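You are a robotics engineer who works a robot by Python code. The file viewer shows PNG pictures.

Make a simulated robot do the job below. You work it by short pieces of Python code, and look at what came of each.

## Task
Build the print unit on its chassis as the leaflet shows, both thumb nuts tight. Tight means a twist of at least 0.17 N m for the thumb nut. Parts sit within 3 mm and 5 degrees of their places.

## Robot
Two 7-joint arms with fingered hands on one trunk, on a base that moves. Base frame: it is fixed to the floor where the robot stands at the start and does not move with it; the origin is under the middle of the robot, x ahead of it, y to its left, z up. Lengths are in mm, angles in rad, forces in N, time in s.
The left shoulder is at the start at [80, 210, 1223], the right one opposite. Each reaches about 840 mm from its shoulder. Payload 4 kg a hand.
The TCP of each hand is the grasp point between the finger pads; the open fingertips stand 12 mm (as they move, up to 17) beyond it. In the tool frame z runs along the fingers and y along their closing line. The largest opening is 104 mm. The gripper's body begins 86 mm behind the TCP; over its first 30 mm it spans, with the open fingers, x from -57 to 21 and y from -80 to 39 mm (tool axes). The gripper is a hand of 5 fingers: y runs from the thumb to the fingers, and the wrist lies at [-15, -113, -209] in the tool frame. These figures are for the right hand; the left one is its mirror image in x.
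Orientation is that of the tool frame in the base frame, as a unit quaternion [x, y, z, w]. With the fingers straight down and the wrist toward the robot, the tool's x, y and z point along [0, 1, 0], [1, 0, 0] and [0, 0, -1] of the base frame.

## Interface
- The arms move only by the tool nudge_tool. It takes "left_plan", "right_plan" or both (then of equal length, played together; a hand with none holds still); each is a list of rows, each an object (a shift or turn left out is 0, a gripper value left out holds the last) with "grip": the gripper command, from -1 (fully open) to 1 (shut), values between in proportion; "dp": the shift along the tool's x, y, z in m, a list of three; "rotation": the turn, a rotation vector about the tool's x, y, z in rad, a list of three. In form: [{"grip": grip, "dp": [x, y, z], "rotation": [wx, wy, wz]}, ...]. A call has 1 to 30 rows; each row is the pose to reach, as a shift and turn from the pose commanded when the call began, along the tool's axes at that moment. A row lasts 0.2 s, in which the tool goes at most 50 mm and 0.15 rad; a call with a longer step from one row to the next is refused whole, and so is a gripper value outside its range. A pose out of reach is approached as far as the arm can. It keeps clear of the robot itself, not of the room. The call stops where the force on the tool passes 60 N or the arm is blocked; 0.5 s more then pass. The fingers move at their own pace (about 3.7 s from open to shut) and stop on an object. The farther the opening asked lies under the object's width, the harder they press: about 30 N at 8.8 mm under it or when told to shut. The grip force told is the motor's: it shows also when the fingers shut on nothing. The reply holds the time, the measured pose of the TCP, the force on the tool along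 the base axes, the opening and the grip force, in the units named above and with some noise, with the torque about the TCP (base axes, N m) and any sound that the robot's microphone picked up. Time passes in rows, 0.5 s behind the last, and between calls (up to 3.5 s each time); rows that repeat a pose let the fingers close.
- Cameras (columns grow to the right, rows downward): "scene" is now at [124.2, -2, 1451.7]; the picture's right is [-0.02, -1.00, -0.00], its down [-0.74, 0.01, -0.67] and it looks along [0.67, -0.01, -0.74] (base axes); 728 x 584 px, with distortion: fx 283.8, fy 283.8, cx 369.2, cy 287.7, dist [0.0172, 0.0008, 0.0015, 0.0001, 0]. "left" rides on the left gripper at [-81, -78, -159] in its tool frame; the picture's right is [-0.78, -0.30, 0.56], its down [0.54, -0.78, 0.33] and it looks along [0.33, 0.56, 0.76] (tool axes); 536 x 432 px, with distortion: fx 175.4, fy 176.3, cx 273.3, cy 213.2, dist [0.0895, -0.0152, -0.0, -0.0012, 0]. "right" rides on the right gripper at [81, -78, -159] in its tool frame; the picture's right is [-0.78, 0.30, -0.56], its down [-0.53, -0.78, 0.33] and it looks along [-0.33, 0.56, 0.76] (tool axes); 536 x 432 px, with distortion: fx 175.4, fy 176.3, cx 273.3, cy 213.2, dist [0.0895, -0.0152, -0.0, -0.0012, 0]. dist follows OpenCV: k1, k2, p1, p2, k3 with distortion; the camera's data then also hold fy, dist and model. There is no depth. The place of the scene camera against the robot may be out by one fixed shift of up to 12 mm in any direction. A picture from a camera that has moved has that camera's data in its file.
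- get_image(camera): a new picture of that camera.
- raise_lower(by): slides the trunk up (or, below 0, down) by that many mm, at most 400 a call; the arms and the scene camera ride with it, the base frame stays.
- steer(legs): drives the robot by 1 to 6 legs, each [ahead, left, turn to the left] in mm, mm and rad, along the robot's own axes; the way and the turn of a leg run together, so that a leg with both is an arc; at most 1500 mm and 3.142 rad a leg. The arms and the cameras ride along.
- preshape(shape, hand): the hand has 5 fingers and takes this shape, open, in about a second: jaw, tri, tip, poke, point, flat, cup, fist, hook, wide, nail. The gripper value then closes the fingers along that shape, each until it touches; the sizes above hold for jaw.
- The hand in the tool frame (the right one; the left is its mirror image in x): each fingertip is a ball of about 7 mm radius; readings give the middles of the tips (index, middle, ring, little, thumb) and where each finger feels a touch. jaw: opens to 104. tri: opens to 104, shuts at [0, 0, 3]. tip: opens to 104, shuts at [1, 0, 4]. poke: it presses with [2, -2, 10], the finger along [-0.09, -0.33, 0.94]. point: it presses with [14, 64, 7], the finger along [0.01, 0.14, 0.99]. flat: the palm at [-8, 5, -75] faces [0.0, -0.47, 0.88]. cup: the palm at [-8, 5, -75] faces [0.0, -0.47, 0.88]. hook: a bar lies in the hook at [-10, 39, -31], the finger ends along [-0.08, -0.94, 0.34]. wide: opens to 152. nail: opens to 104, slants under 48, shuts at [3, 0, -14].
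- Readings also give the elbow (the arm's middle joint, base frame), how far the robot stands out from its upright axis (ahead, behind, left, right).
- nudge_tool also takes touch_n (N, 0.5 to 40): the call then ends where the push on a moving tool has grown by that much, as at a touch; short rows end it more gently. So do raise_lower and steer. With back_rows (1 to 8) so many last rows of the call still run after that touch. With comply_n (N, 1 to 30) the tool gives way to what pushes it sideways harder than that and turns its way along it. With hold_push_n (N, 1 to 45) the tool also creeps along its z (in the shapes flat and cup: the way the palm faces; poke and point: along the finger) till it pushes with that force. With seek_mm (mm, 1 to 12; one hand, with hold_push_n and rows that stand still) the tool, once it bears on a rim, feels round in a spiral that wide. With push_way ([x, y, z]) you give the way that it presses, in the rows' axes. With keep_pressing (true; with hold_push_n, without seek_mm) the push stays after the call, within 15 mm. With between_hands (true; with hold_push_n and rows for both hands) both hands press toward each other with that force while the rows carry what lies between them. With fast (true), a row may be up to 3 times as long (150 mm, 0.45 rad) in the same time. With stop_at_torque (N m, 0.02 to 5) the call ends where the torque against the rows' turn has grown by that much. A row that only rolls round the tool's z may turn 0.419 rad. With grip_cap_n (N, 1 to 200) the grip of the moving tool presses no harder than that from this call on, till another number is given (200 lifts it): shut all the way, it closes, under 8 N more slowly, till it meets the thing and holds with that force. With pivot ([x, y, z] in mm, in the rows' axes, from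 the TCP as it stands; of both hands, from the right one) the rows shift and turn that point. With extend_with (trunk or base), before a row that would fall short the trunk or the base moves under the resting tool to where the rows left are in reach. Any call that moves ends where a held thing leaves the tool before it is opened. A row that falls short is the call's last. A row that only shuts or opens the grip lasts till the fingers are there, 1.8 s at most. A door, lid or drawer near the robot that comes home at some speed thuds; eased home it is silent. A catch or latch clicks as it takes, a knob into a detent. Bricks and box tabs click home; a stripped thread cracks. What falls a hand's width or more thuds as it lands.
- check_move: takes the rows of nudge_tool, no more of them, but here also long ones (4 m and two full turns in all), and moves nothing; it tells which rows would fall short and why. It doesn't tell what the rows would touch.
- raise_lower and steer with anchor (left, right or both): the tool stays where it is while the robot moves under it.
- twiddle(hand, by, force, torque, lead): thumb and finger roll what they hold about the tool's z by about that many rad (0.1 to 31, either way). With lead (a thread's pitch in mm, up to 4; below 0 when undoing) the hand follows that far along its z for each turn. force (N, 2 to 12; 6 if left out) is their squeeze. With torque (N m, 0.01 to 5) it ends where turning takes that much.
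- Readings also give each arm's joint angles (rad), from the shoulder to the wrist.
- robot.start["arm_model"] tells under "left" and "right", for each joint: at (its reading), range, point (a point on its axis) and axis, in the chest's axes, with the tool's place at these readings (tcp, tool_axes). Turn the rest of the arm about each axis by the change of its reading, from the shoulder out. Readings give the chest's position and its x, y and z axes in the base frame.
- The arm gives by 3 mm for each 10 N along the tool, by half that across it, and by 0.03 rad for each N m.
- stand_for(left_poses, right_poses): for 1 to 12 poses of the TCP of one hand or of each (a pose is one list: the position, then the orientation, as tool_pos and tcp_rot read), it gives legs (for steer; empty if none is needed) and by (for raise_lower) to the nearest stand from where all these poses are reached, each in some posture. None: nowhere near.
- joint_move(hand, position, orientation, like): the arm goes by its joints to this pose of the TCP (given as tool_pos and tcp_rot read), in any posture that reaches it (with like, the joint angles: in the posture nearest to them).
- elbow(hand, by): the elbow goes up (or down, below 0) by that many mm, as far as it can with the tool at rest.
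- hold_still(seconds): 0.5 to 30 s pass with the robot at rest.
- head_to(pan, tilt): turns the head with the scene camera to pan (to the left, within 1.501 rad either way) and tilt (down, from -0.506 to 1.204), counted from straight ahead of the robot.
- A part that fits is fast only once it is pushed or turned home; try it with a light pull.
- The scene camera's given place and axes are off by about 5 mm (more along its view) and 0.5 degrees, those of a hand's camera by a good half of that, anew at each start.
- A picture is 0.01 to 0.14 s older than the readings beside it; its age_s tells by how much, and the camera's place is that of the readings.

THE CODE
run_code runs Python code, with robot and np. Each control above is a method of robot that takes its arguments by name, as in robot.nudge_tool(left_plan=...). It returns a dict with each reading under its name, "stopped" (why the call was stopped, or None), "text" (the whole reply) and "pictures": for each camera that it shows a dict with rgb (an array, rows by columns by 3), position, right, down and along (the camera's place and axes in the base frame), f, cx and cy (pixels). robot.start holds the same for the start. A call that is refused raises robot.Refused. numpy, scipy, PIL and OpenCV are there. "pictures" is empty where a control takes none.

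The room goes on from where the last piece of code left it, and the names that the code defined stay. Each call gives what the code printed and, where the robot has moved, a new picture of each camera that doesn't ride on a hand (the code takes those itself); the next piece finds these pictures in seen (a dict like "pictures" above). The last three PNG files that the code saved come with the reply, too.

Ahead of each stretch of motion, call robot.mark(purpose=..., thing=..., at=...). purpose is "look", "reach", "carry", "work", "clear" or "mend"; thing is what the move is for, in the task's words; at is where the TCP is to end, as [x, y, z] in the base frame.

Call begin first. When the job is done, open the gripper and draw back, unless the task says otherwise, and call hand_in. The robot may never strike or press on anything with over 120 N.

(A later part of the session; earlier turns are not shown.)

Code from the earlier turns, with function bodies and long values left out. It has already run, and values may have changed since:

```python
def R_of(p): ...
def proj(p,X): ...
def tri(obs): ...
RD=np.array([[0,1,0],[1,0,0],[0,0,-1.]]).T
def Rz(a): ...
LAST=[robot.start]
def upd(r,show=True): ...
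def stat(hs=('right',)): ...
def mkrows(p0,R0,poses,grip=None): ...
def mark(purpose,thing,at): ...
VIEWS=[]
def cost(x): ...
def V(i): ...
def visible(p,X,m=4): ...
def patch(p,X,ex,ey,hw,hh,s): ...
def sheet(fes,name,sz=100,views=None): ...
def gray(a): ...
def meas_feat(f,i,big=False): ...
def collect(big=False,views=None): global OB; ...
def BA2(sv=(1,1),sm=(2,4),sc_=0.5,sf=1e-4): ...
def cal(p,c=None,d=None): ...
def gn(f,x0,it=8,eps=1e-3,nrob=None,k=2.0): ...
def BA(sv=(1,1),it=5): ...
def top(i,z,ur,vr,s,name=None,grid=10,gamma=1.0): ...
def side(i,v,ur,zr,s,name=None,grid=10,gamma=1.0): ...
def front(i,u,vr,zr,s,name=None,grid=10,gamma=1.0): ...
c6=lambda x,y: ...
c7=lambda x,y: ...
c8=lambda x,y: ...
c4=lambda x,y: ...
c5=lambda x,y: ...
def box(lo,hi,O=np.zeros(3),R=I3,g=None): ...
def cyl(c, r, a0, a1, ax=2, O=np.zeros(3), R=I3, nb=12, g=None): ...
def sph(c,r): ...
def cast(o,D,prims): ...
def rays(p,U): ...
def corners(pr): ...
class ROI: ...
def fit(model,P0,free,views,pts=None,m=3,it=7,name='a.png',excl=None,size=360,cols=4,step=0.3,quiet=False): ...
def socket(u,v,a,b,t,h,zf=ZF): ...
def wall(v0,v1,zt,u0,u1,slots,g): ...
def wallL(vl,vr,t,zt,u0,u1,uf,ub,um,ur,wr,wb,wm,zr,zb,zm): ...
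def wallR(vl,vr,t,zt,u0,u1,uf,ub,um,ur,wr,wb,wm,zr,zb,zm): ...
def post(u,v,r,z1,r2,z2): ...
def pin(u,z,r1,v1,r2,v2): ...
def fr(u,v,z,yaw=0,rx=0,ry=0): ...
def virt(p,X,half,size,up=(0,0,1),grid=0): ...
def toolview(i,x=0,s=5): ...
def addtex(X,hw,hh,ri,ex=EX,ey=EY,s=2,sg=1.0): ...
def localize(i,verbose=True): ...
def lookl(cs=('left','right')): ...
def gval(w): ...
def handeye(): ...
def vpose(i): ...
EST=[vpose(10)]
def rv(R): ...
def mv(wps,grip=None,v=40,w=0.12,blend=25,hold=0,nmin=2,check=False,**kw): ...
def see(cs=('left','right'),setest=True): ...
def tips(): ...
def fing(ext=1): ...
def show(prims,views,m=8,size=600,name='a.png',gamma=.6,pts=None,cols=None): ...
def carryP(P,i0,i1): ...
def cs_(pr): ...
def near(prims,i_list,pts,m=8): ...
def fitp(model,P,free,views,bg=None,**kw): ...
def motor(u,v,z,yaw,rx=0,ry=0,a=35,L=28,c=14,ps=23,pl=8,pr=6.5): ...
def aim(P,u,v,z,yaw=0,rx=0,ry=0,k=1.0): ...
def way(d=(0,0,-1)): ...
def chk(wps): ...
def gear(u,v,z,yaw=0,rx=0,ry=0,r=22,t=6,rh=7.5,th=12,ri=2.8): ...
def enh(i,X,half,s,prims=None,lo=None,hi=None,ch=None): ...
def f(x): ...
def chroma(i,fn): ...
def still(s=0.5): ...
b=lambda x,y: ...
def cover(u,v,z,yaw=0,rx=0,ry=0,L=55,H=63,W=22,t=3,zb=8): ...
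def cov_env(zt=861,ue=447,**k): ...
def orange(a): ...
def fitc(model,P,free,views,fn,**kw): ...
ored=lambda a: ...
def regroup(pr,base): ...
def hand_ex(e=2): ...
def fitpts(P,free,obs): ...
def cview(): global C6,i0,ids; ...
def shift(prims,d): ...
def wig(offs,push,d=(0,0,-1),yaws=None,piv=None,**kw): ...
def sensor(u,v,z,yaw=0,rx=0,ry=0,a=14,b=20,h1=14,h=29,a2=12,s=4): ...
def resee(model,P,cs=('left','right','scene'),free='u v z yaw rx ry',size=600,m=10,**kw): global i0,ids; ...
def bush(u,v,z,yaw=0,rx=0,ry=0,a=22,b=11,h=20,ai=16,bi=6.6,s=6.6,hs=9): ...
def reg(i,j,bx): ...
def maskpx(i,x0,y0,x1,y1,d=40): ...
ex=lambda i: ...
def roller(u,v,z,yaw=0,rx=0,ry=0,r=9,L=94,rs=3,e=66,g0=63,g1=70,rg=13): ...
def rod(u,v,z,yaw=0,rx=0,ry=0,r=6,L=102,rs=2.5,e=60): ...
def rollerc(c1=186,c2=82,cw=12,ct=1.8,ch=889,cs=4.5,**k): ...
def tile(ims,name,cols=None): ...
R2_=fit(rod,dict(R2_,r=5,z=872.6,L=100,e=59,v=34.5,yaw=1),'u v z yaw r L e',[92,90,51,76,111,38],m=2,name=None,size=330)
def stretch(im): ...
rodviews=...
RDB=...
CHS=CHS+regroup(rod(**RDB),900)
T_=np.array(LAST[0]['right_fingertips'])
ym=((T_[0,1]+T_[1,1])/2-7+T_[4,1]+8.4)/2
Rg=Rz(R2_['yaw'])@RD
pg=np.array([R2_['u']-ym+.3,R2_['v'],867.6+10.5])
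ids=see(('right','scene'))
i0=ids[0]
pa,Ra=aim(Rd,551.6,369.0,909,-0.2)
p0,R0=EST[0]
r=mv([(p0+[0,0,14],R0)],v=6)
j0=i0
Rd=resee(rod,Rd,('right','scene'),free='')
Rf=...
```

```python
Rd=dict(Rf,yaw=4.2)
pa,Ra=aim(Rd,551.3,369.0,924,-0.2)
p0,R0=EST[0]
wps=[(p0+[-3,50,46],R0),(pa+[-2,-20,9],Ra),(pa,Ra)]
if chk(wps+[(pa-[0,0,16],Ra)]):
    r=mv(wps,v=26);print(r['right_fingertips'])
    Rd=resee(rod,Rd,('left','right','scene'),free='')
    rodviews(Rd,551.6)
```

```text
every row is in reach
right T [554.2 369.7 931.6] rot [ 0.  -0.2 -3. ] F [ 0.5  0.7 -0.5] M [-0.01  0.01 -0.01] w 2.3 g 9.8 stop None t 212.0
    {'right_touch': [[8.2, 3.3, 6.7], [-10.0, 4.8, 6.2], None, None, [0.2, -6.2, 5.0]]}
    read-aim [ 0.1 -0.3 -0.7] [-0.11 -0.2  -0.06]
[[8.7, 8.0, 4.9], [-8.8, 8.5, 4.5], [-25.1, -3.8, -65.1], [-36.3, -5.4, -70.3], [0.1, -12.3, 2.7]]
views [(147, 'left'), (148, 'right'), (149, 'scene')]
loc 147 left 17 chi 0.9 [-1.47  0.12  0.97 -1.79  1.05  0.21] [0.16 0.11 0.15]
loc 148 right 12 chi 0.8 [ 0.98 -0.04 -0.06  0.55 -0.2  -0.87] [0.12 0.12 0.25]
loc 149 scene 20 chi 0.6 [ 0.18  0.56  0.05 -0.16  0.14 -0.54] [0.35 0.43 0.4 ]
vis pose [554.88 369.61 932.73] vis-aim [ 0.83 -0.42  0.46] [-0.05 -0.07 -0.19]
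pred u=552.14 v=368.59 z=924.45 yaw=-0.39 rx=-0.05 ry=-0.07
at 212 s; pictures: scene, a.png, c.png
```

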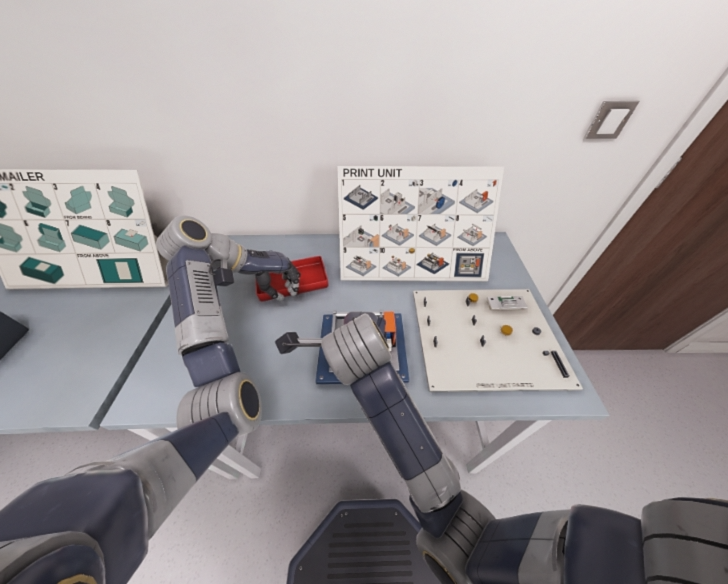

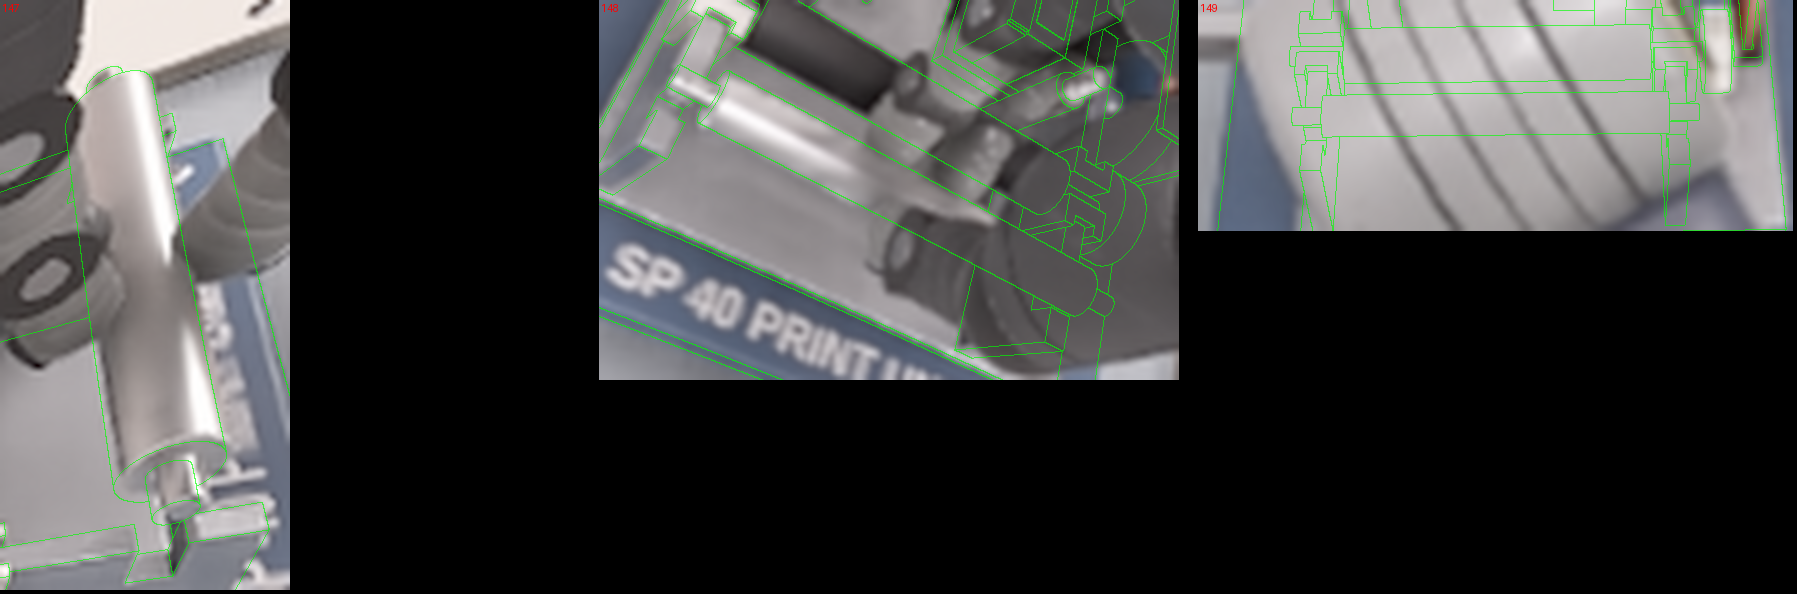

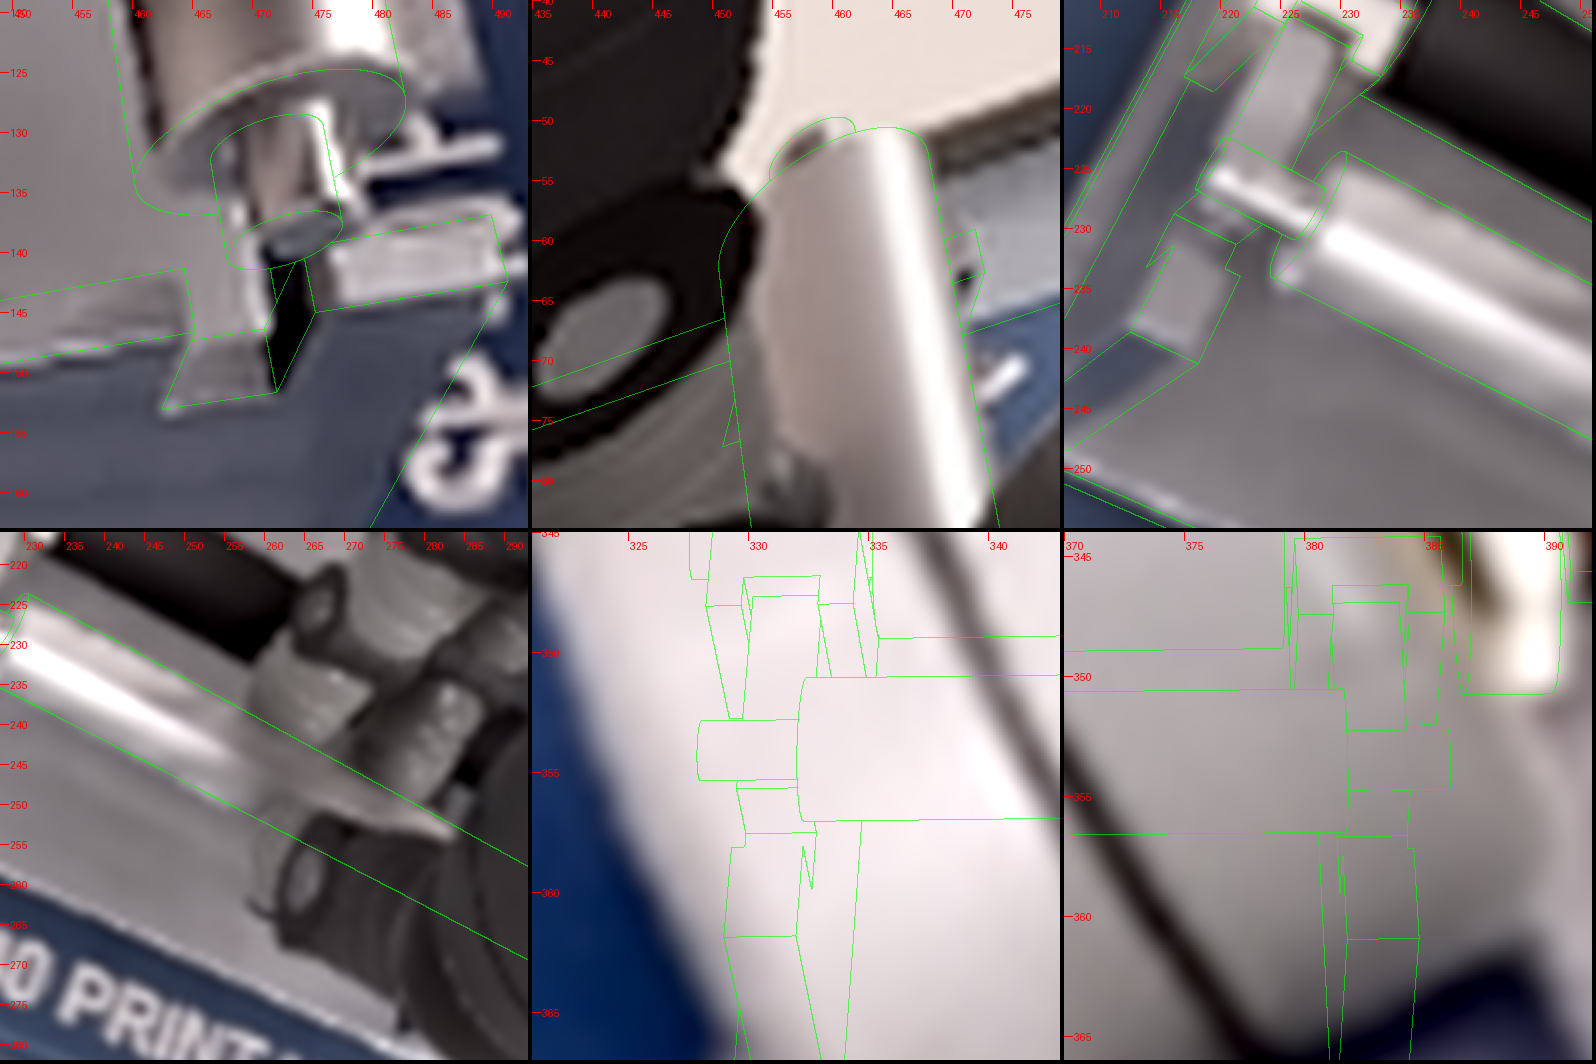

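```python
Rf=fitp(rod,dict(Rd,u=551.9,z=924.8,v=368.2,yaw=-.1),'u v z yaw rx',ids[:2],excl=hand_ex(2),m=2,name=None,it=10)
for k in 'u v z yaw rx'.split(): Rd[k]=float(Rd[k]+np.clip(.85*(Rf[k]-Rd[k]),-.7,.7))
Rd['ry']=0;print(Rd)
w1=aim(Rd,551.6,369.0,922.5,-0.1);w2=aim(Rd,551.6,369.0,908.3,-0.1)
r=mv([w1,w2],v=2.5,blend=1,touch_n=3)
Rd=resee(rod,Rd,('left','right'),free='');rodviews(Rd,551.6)
```

```text
rms 35.6 u=552.03(0.09) v=367.90(0.21) z=924.21(0.19) yaw=0.15(0.09) rx=0.20(0.18)
{'u': 552.0499855501787, 'v': 368.00070884817836, 'z': 924.248451078407, 'yaw': 0.0687772141544678, 'rx': 0.15964232972376935, 'ry': 0, 'r': 6, 'L': 102, 'rs': 2.5, 'e': 60}
right T [554.  371.  920.2] rot [-0.1 -0.1 -3. ] F [-0.2  0.2  0.1] M [ 0.01  0.02 -0.03] w 2.3 g 4.6 stop stopped in row 8 (right hand): the force on the tool changed by as much as was asked; the commanded pose now lies on the row's line, as far along as the tool got t 214.2
    {'right_touch': [[8.2, 2.9, 6.1], [-9.2, 3.7, 5.8], None, None, [0.6, -8.4, 5.3]], 'stopped in row 8 (right hand)': "the force on the tool changed by as much as was asked; the commanded pose now lies on the row's line, as far along as the tool got"}
    read-aim [-0.4  0.4  3.4] [ 0.02 -0.05  0.3 ]
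views [(150, 'left'), (151, 'right')]
loc 150 left 17 chi 1.0 [-1.33  0.27  0.82 -1.86  1.06  0.14] [0.16 0.12 0.15]
loc 151 right 13 chi 1.0 [ 1.35 -0.11  0.27  0.4   0.37 -1.28] [0.11 0.12 0.24]
vis pose [554.65 370.16 919.66] vis-aim [ 0.61 -0.85 -0.54] [ 0.14  0.05 -0.12]
pred u=551.82 v=368.55 z=911.18 yaw=0.08 rx=0.16 ry=0.00
at 215 s; pictures: scene, a.png, c.png
```

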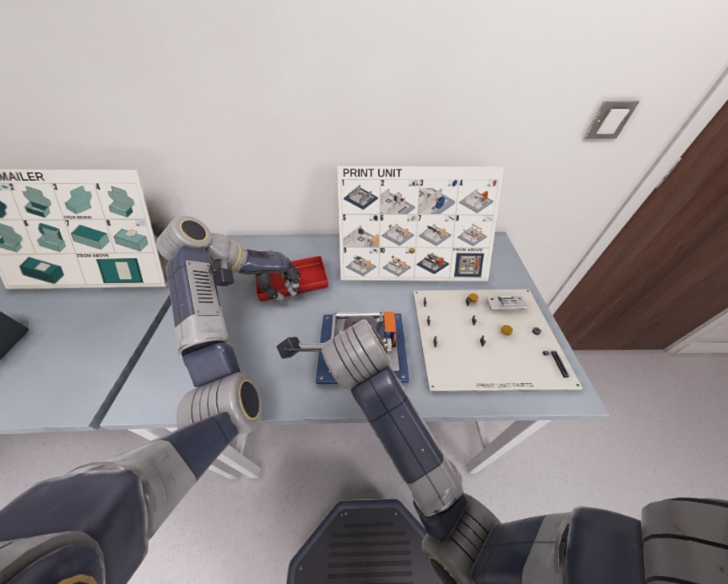

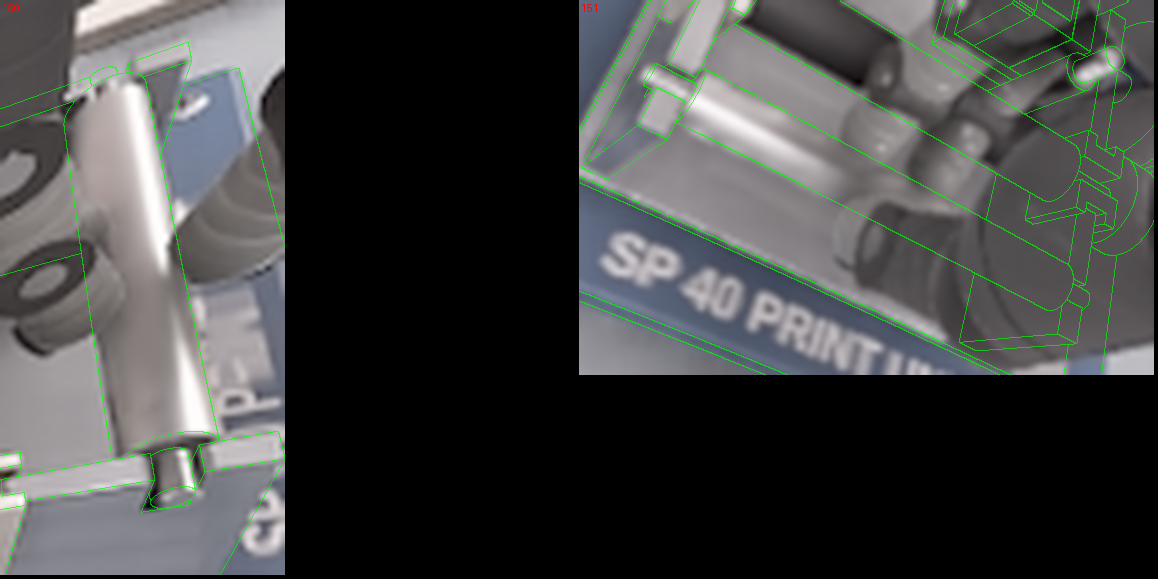

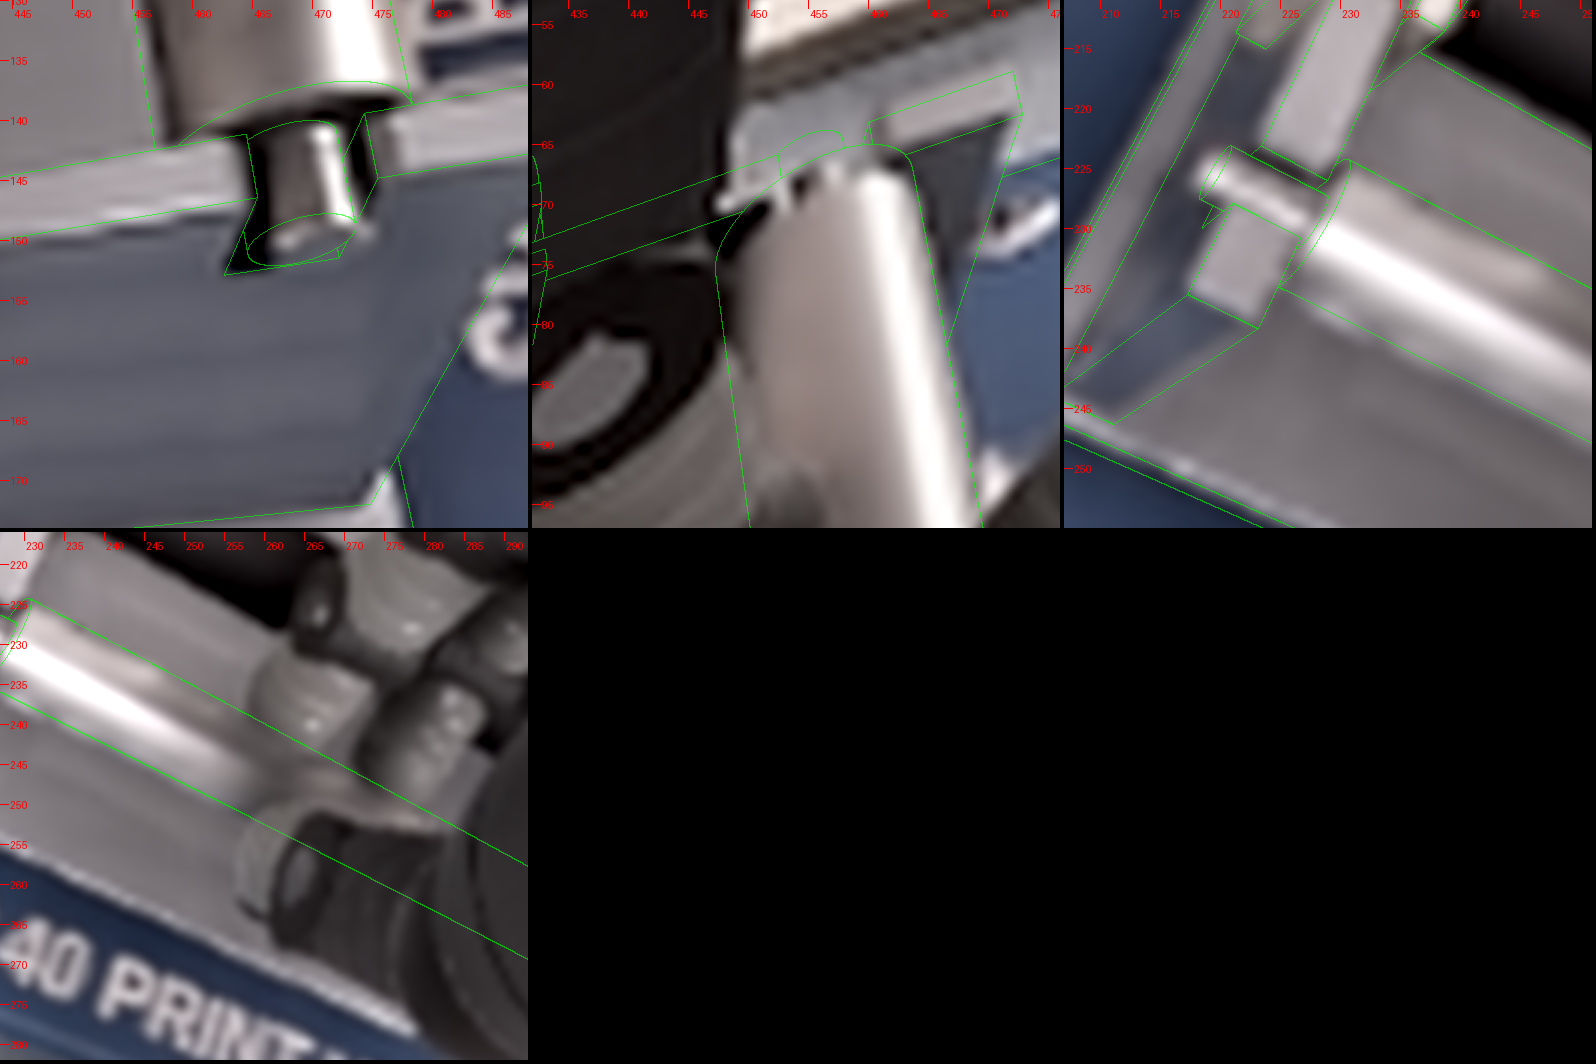

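```python
X=np.array([721,-15,880.])
cand=[]
for i in range(len(VIEWS)):
    p=V(i);d=X-p['position'];dist=np.linalg.norm(d)
    if (R_of(p)@d)[2]<=0: continue
    uv=proj(p,X);h,w=p['rgb'].shape[:2]
    if 10<uv[0]<w-10 and 10<uv[1]<h-10 and VIEWS[i]['cam']=='right': cand.append((round(dist),i,uv.round(0).tolist(),p['position'].round(0).tolist()))
cand.sort()
ok=[c for c in cand if not (c[2][0]>285 and c[2][1]>180 and c[2][1]<c[2][0]+20)]
print(ok[:16])
tile([enh(c[1],X,int(11000/c[0]),max(1,int(480/(2*int(11000/c[0])))),None,lo=0,hi=255) for c in ok[:11]]+[enh(149,X,30,8,None,lo=0,hi=255)],'a.png',4)
```

```text
[(217, 29, [284.0, 165.0], [557.0, 110.0, 946.0]), (227, 28, [270.0, 169.0], [557.0, 117.0, 965.0]), (257, 27, [244.0, 179.0], [558.0, 135.0, 1010.0]), (316, 14, [268.0, 357.0], [552.0, 236.0, 972.0]), (320, 40, [266.0, 145.0], [482.0, 16.0, 1091.0]), (321, 141, [324.0, 177.0], [475.0, 114.0, 1042.0]), (325, 12, [247.0, 350.0], [553.0, 235.0, 1002.0]), (328, 143, [319.0, 180.0], [475.0, 114.0, 1054.0]), (328, 145, [319.0, 180.0], [475.0, 114.0, 1054.0]), (334, 42, [261.0, 151.0], [483.0, 16.0, 1112.0]), (340, 38, [260.0, 156.0], [485.0, 16.0, 1122.0]), (345, 51, [275.0, 161.0], [461.0, 28.0, 1103.0]), (364, 45, [270.0, 119.0], [410.0, -64.0, 1063.0]), (367, 49, [271.0, 114.0], [403.0, -58.0, 1058.0]), (369, 47, [271.0, 113.0], [401.0, -58.0, 1059.0]), (370, 78, [244.0, 93.0], [575.0, 272.0, 1063.0])]
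at 215 s; pictures: a.png
```

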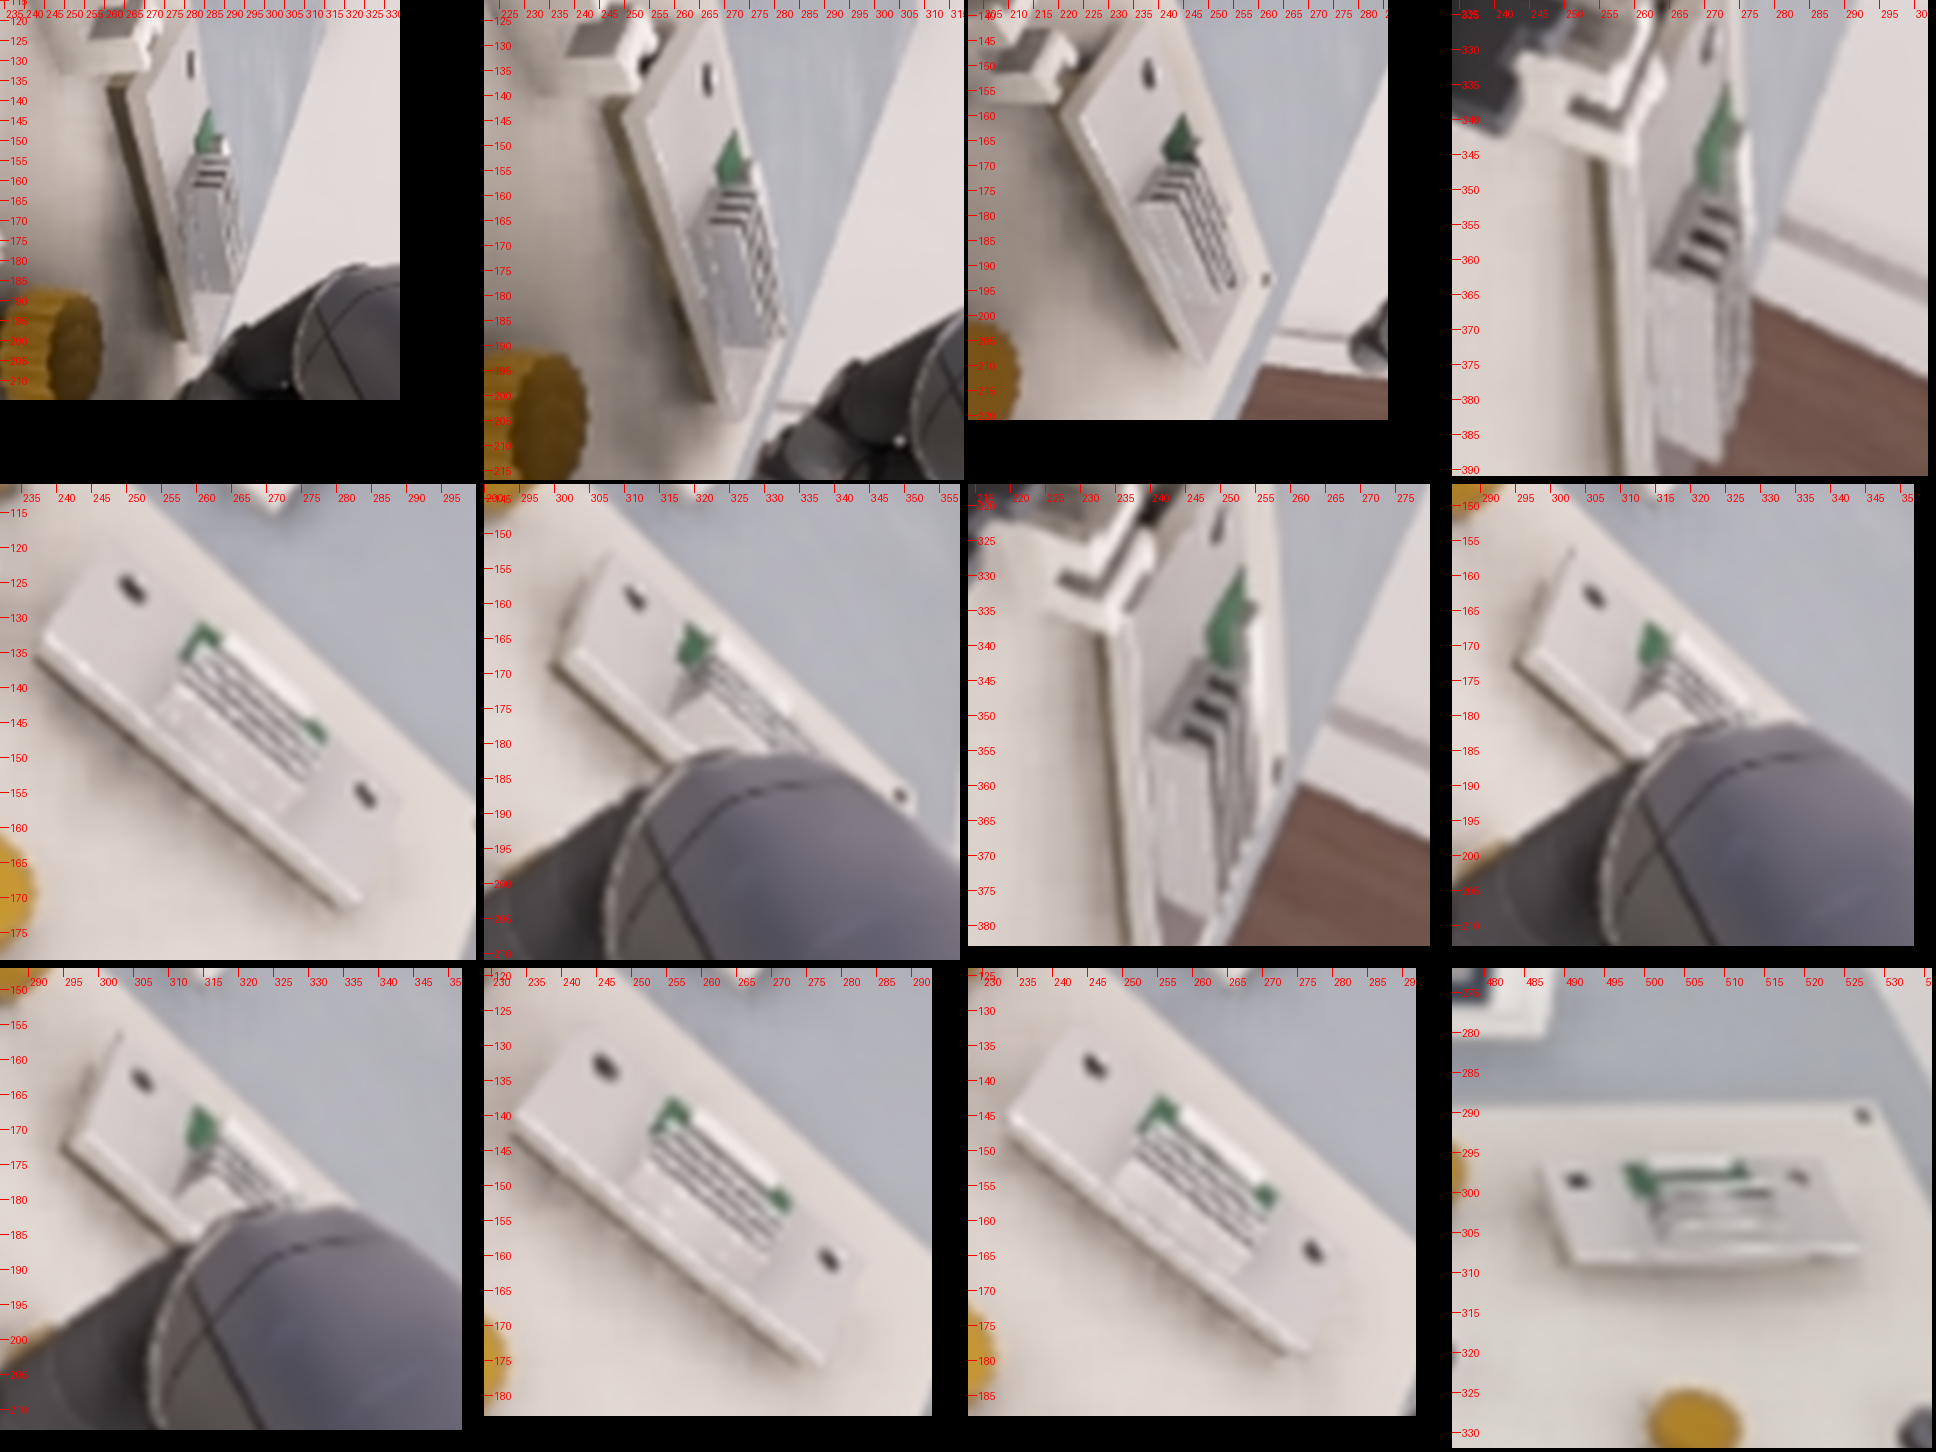

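```python
def T3(*o): 
    X,r=tri([(V(i),np.array(uv,float)) for i,uv in o]);print(X.round(2),np.abs(np.array(r)).max());return X
hl=T3((27,(237.2,148.2)),(28,(265.2,135.8)),(29,(281.7,131)),(40,(250.9,125.9)),(42,(246.2,133)),(141,(310.6,159.3)),(149,(491.6,298.6)))
hr=T3((40,(284.2,155.4)),(42,(278.2,160.5)),(38,(276.2,164.5)),(149,(519.2,298.2)))
tile([enh(i,X,36,9,None,lo=60,hi=245) for i in (27,28,40,12,44,149)],'a.png',3)
```

```text
[732.87  20.73 879.51] 2.7
[729.21 -50.07 882.72] 0.8
at 215 s; pictures: a.png
```

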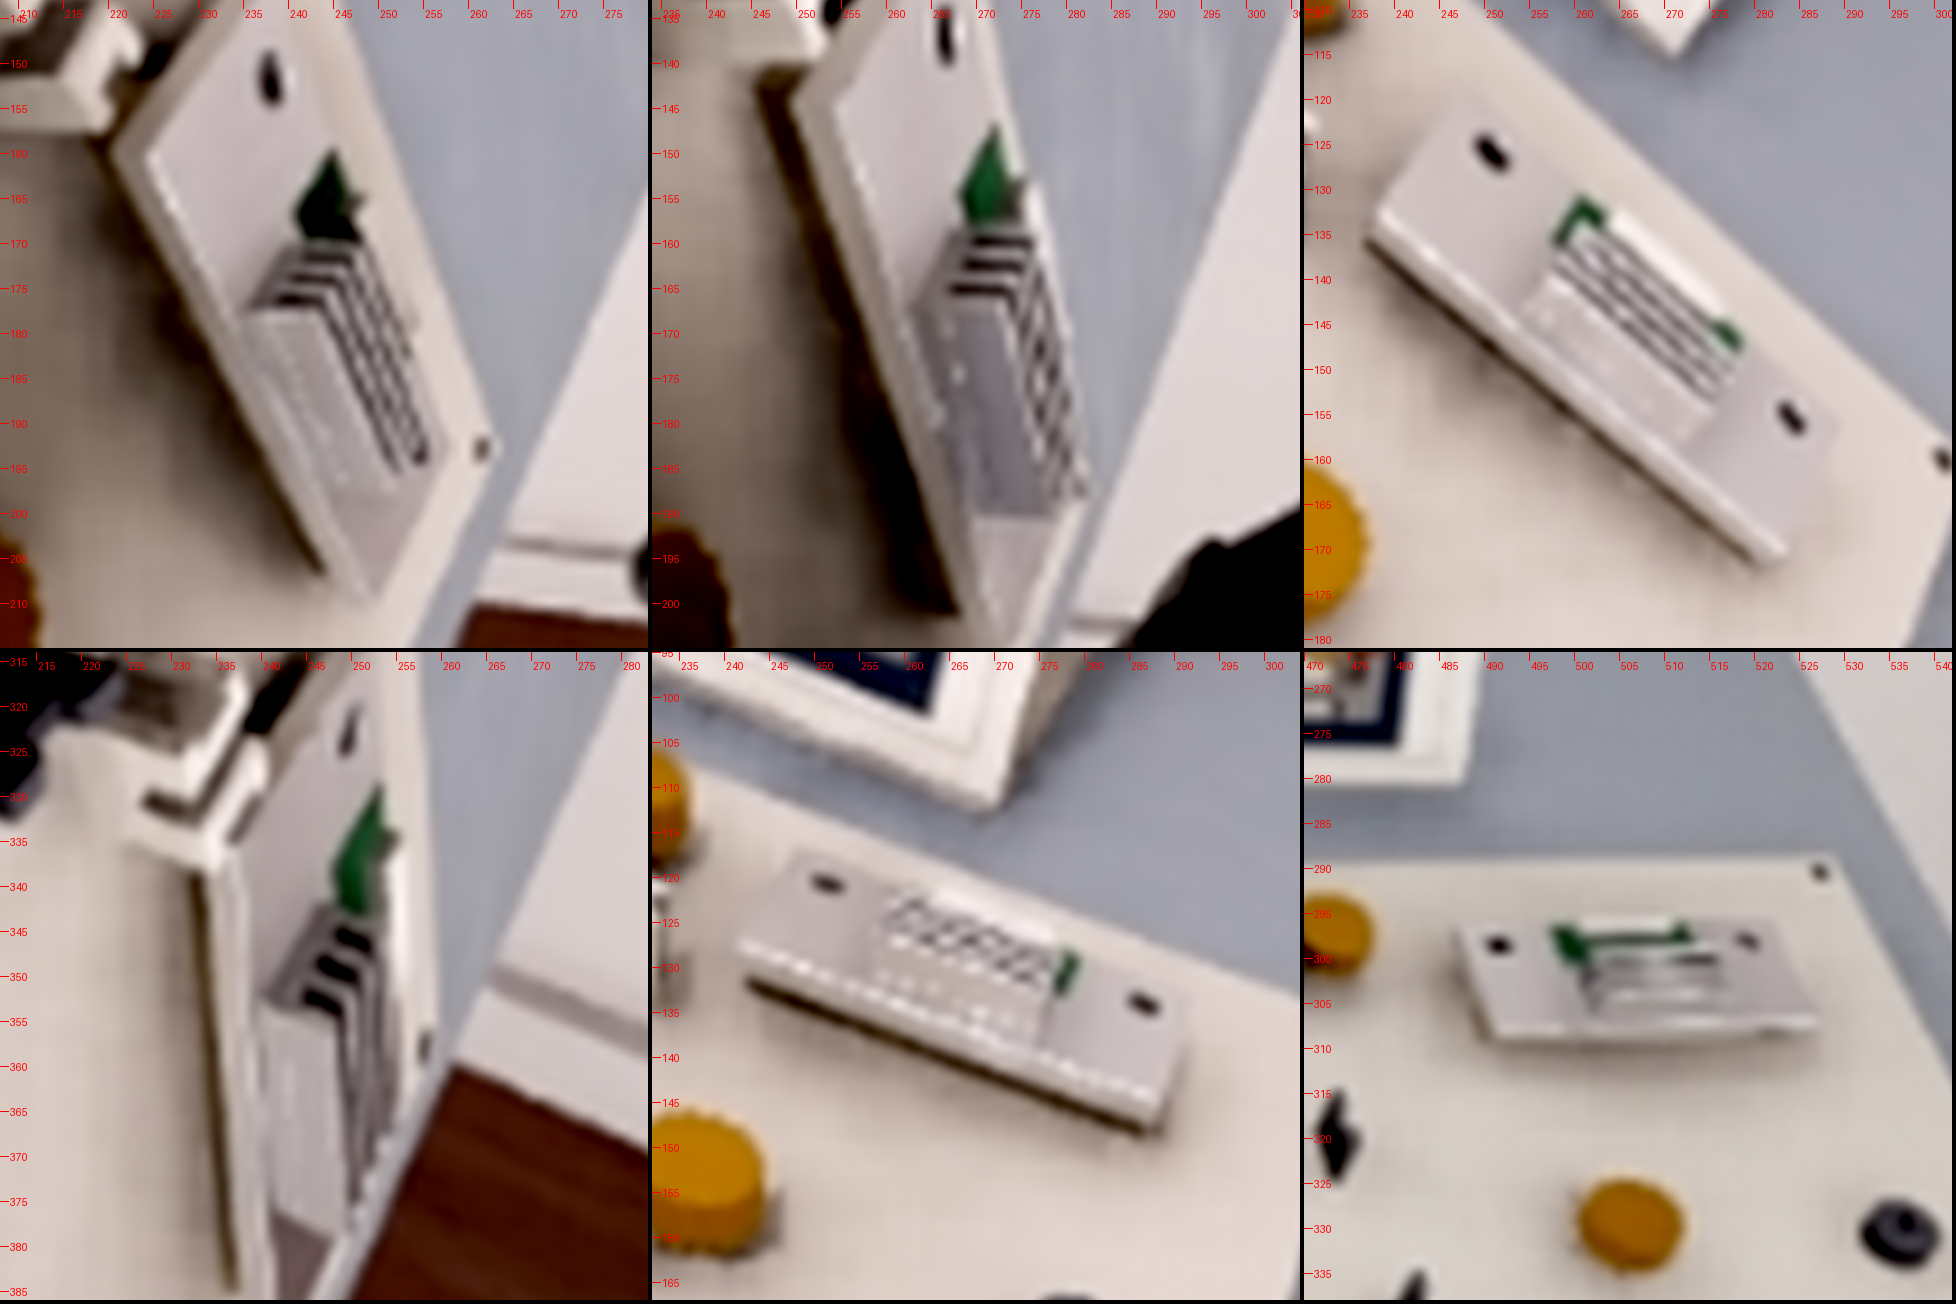

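```python
hl=T3((27,(238,152)),(28,(266.6,137)),(40,(250.8,126)),(12,(249.7,323.3)),(44,(251.4,120.8)),(149,(491.5,298.6)))
hr=T3((40,(284.1,155.3)),(44,(286.6,134)),(149,(519.2,298.1)))
T3((27,(224.2,160.3)),(28,(254.3,144.8)),(40,(238.3,132.5)),(44,(241.6,127.2)))
T3((27,(220.3,160)),(28,(249.5,144)),(40,(237,135)),(44,(241.5,130.3)))
T3((40,(283.3,170.3)),(44,(289,145)),(149,(526.8,306.9)))
T3((27,(243.2,177.5)),(28,(273,166.3)),(12,(248.5,355)),(40,(256.6,139.2)))
T3((27,(235.3,177.3)),(28,(262.7,166.3)),(12,(240,352.5)),(40,(254.2,143.8)))
T3((27,(248,170.3)),(28,(276.8,159.3)),(12,(253,344.5)),(40,(260.8,133.8)))
T3((28,(278,190.5)),(12,(248.3,379.2)),(40,(274.8,154.8)),(44,(275.3,133)))
T3((27,(244.8,159.5)),(28,(272.2,146.7)),(12,(253.2,328.8)),(40,(261,130.6)),(149,(497.3,296.6)))
```

```text
[730.49  20.8  881.31] 0.3
[730.62 -50.82 882.04] 0.1
[701.02  29.89 881.13] 0.8
[701.65  29.87 875.18] 0.4
[704.25 -61.89 879.16] 0.3
[703.8    3.14 893.42] 0.6
[704.47   1.91 881.05] 0.5
[718.89   1.79 892.76] 0.8
[702.8  -32.39 892.96] 0.8
[737.95   4.03 881.57] 0.3
at 215 s; pictures: none, as the robot has not moved
```

```python
def head(u,v,z,yaw=0,rx=0,ry=0,x0=28.5,x1=8.5,W=91,t=6,hx0=26.5,hx1=11,hw=17,hh=12,hy=36,hr=3.3,px=7.5,pw=19,sx0=25,sx1=13,sd=7.7,cw=12,ch=6):
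    O,R=fr(u,v,z,yaw,rx,ry)
    return [box([-x0,-W/2,0],[x1,W/2,t],O,R),box([-hx0,-hw,t],[-hx1,hw,t+hh],O,R),box([-px,-pw,t],[px,pw,t+1],O,R),box([-2,-cw,t],[4,cw,t+ch],O,R),box([-sx0,-W/2+2,-sd],[-sx1,W/2-2,0],O,R),
            cyl([0,hy],hr,t-1,t+.03,2,O,R,1),cyl([0,-hy],hr,t-1,t+.03,2,O,R,1)]
HD=dict(u=730.5,v=-15,z=875.3,yaw=0.2,rx=0,ry=0,x0=28.5,x1=8.5,W=91,t=6,hx0=26.5,hx1=11,hw=17,hh=12,hy=36,hr=3.3,px=7.5,pw=19,sx0=25,sx1=13,sd=7.7,cw=12,ch=6)
hv=[27,28,40,42,44,51,149,146]
HD=fit(head,HD,'u v z yaw x0 x1 W t hx0 hx1 hw hh hy pw px',hv,m=2,size=470,it=10,excl=lambda i:[box([680,40,867],[706,68,889])] if i<100 else [])
```

```text
rms 13.4 u=729.75(0.07) v=-15.23(0.05) z=870.72(0.07) yaw=-0.09(0.04) x0=23.30(0.11) x1=22.97(1.21) W=94.60(0.17) t=11.25(0.07) hx0=26.26(0.20) hx1=10.08(0.13) hw=18.14(0.10) hh=11.91(0.09) hy=35.99(0.08) pw=19.81(0.12) px=7.08(0.12)
at 215 s; pictures: a.png
```

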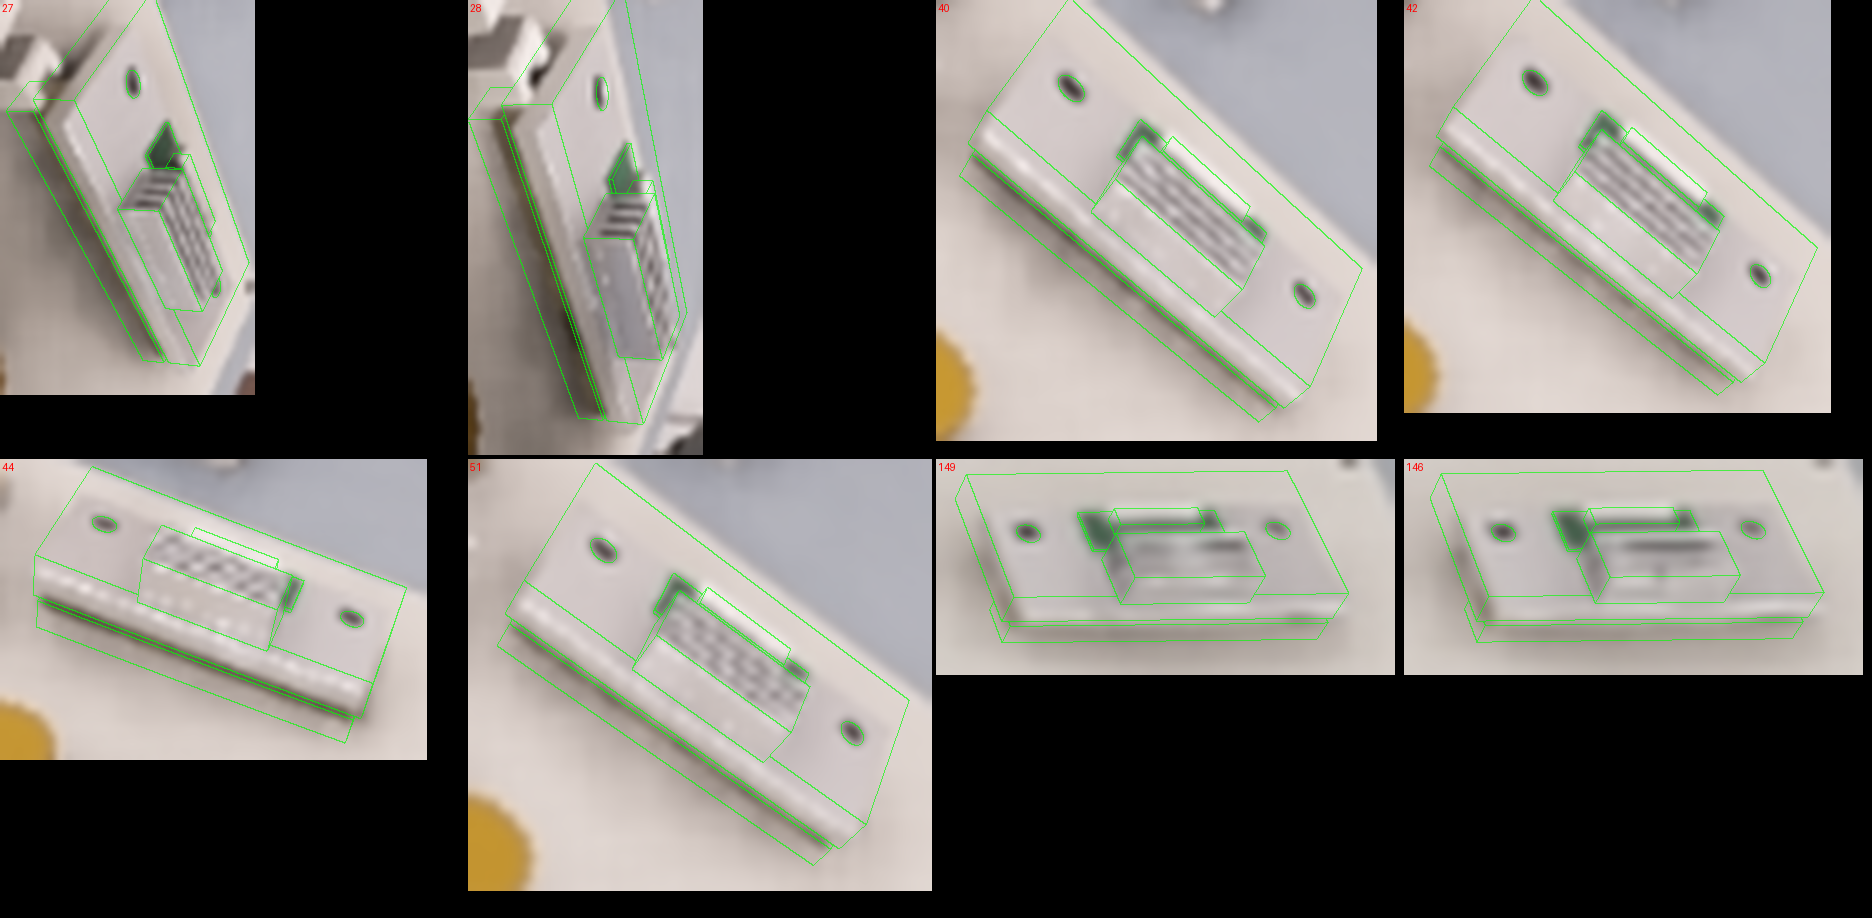

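```python
HD=dict(u=730.3,v=-15.1,z=875.4,yaw=0.1,rx=0,ry=0,x0=28.7,x1=8.5,W=91,t=6,hx0=26.8,hx1=10.8,hw=17.7,hh=12,hy=36,hr=3.3,px=7.3,pw=19.5,sx0=26,sx1=12,sd=7.7,cw=12,ch=6)
p0,R0=EST[0];RDF=dict(Rd,z=909)
mark('clear','guide rod',p0+[0,0,45])
ps=[(p0+[-1,0,-1],R0),(p0+[-2.8,0,-1],R0),(p0+[-3,0,0],R0)]
r=upd(robot.nudge_tool(right_plan=mkrows(p0,R0,ps,gval(15))),False);stat();EST[0]=ps[-1]
if LAST[0]['right_grip_force']<1:
    Rg=RD;pg=np.array([HD['u']-10.1,HD['v'],882.2]);pre=pg+[0,0,38]
    wps=[(p0+[-3,0,40],R0),(np.array([565,245,960.]),Rg),(pre+[0,0,14],Rg),(pre,Rg)]
    if chk(wps+[(pg,Rg)]):
        mark('reach','print head',pg)
        r=mv(wps,lambda p: gval(15) if (p[1]>360 and p[2]<940) else gval(52),v=36)
        ids=see(('left','right','scene'))
        RDF=fitp(rod,RDF,'u v z yaw rx',[ids[0],ids[2]],name=None,size=400)
        pr=rod(**RDF)+CHS
        tile([enh(ids[0],np.array([551,425,908.]),16,16,pr),enh(ids[0],np.array([551,314,908.]),16,16,pr),enh(ids[2],np.array([590,365,908.]),42,6,None)],'c.png')
        tile([enh(i,X,40,8,head(**HD),lo=40,hi=245) for i in (27,40,ids[1])],'a.png',3)
        print(r['right_fingertips'])
```

```text
right T [552.1 370.2 919.8] rot [ 0.  -0.2 -3. ] F [-0.8 -0.2  1.1] M [-0.01 -0.07 -0.02] w 15.7 g 0.2 stop None t 216.3
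    {'right_touch': [None, [-9.6, 31.5, 1.6], None, None, None], "right joints allow a turn about the tool's z of": [2.793, -4.189]}
every row is in reach
right T [720.6 -16.8 923. ] rot [-0.2 -0.1 -0.2] F [-1.  -1.  -0.1] M [ 0.   -0.02  0.01] w 49.4 g 0.0 stop None t 219.8
    read-aim [ 0.4 -1.7  2.8] [-0.24 -0.1  -0.19]
views [(152, 'left'), (153, 'right'), (154, 'scene')]
loc 152 left 18 chi 0.9 [-1.05  0.61  1.05  0.63  0.64  0.84] [0.17 0.11 0.15]
loc 153 right 4 chi 0.8 [-0.53 -0.38  1.64  0.66 -0.32 -0.2 ] [0.2  0.2  0.18]
loc 154 scene 22 chi 1.0 [ 0.1  -0.07  0.11  0.16  0.02 -0.08] [0.26 0.32 0.4 ]
vis pose [719.68 -16.3  922.36] vis-aim [-0.52 -1.2   2.16] [-0.15  0.1  -0.3 ]
rms 18.2 u=551.64(0.03) v=369.34(0.10) z=908.77(0.07) yaw=-0.21(0.03) rx=0.03(0.06)
[[8.6, 32.9, 4.2], [-9.0, 33.0, 4.3], [-25.3, -7.2, -55.5], [-37.1, -9.5, -62.5], [0.1, -34.1, 3.6]]
at 220 s; pictures: scene, c.png, a.png
```

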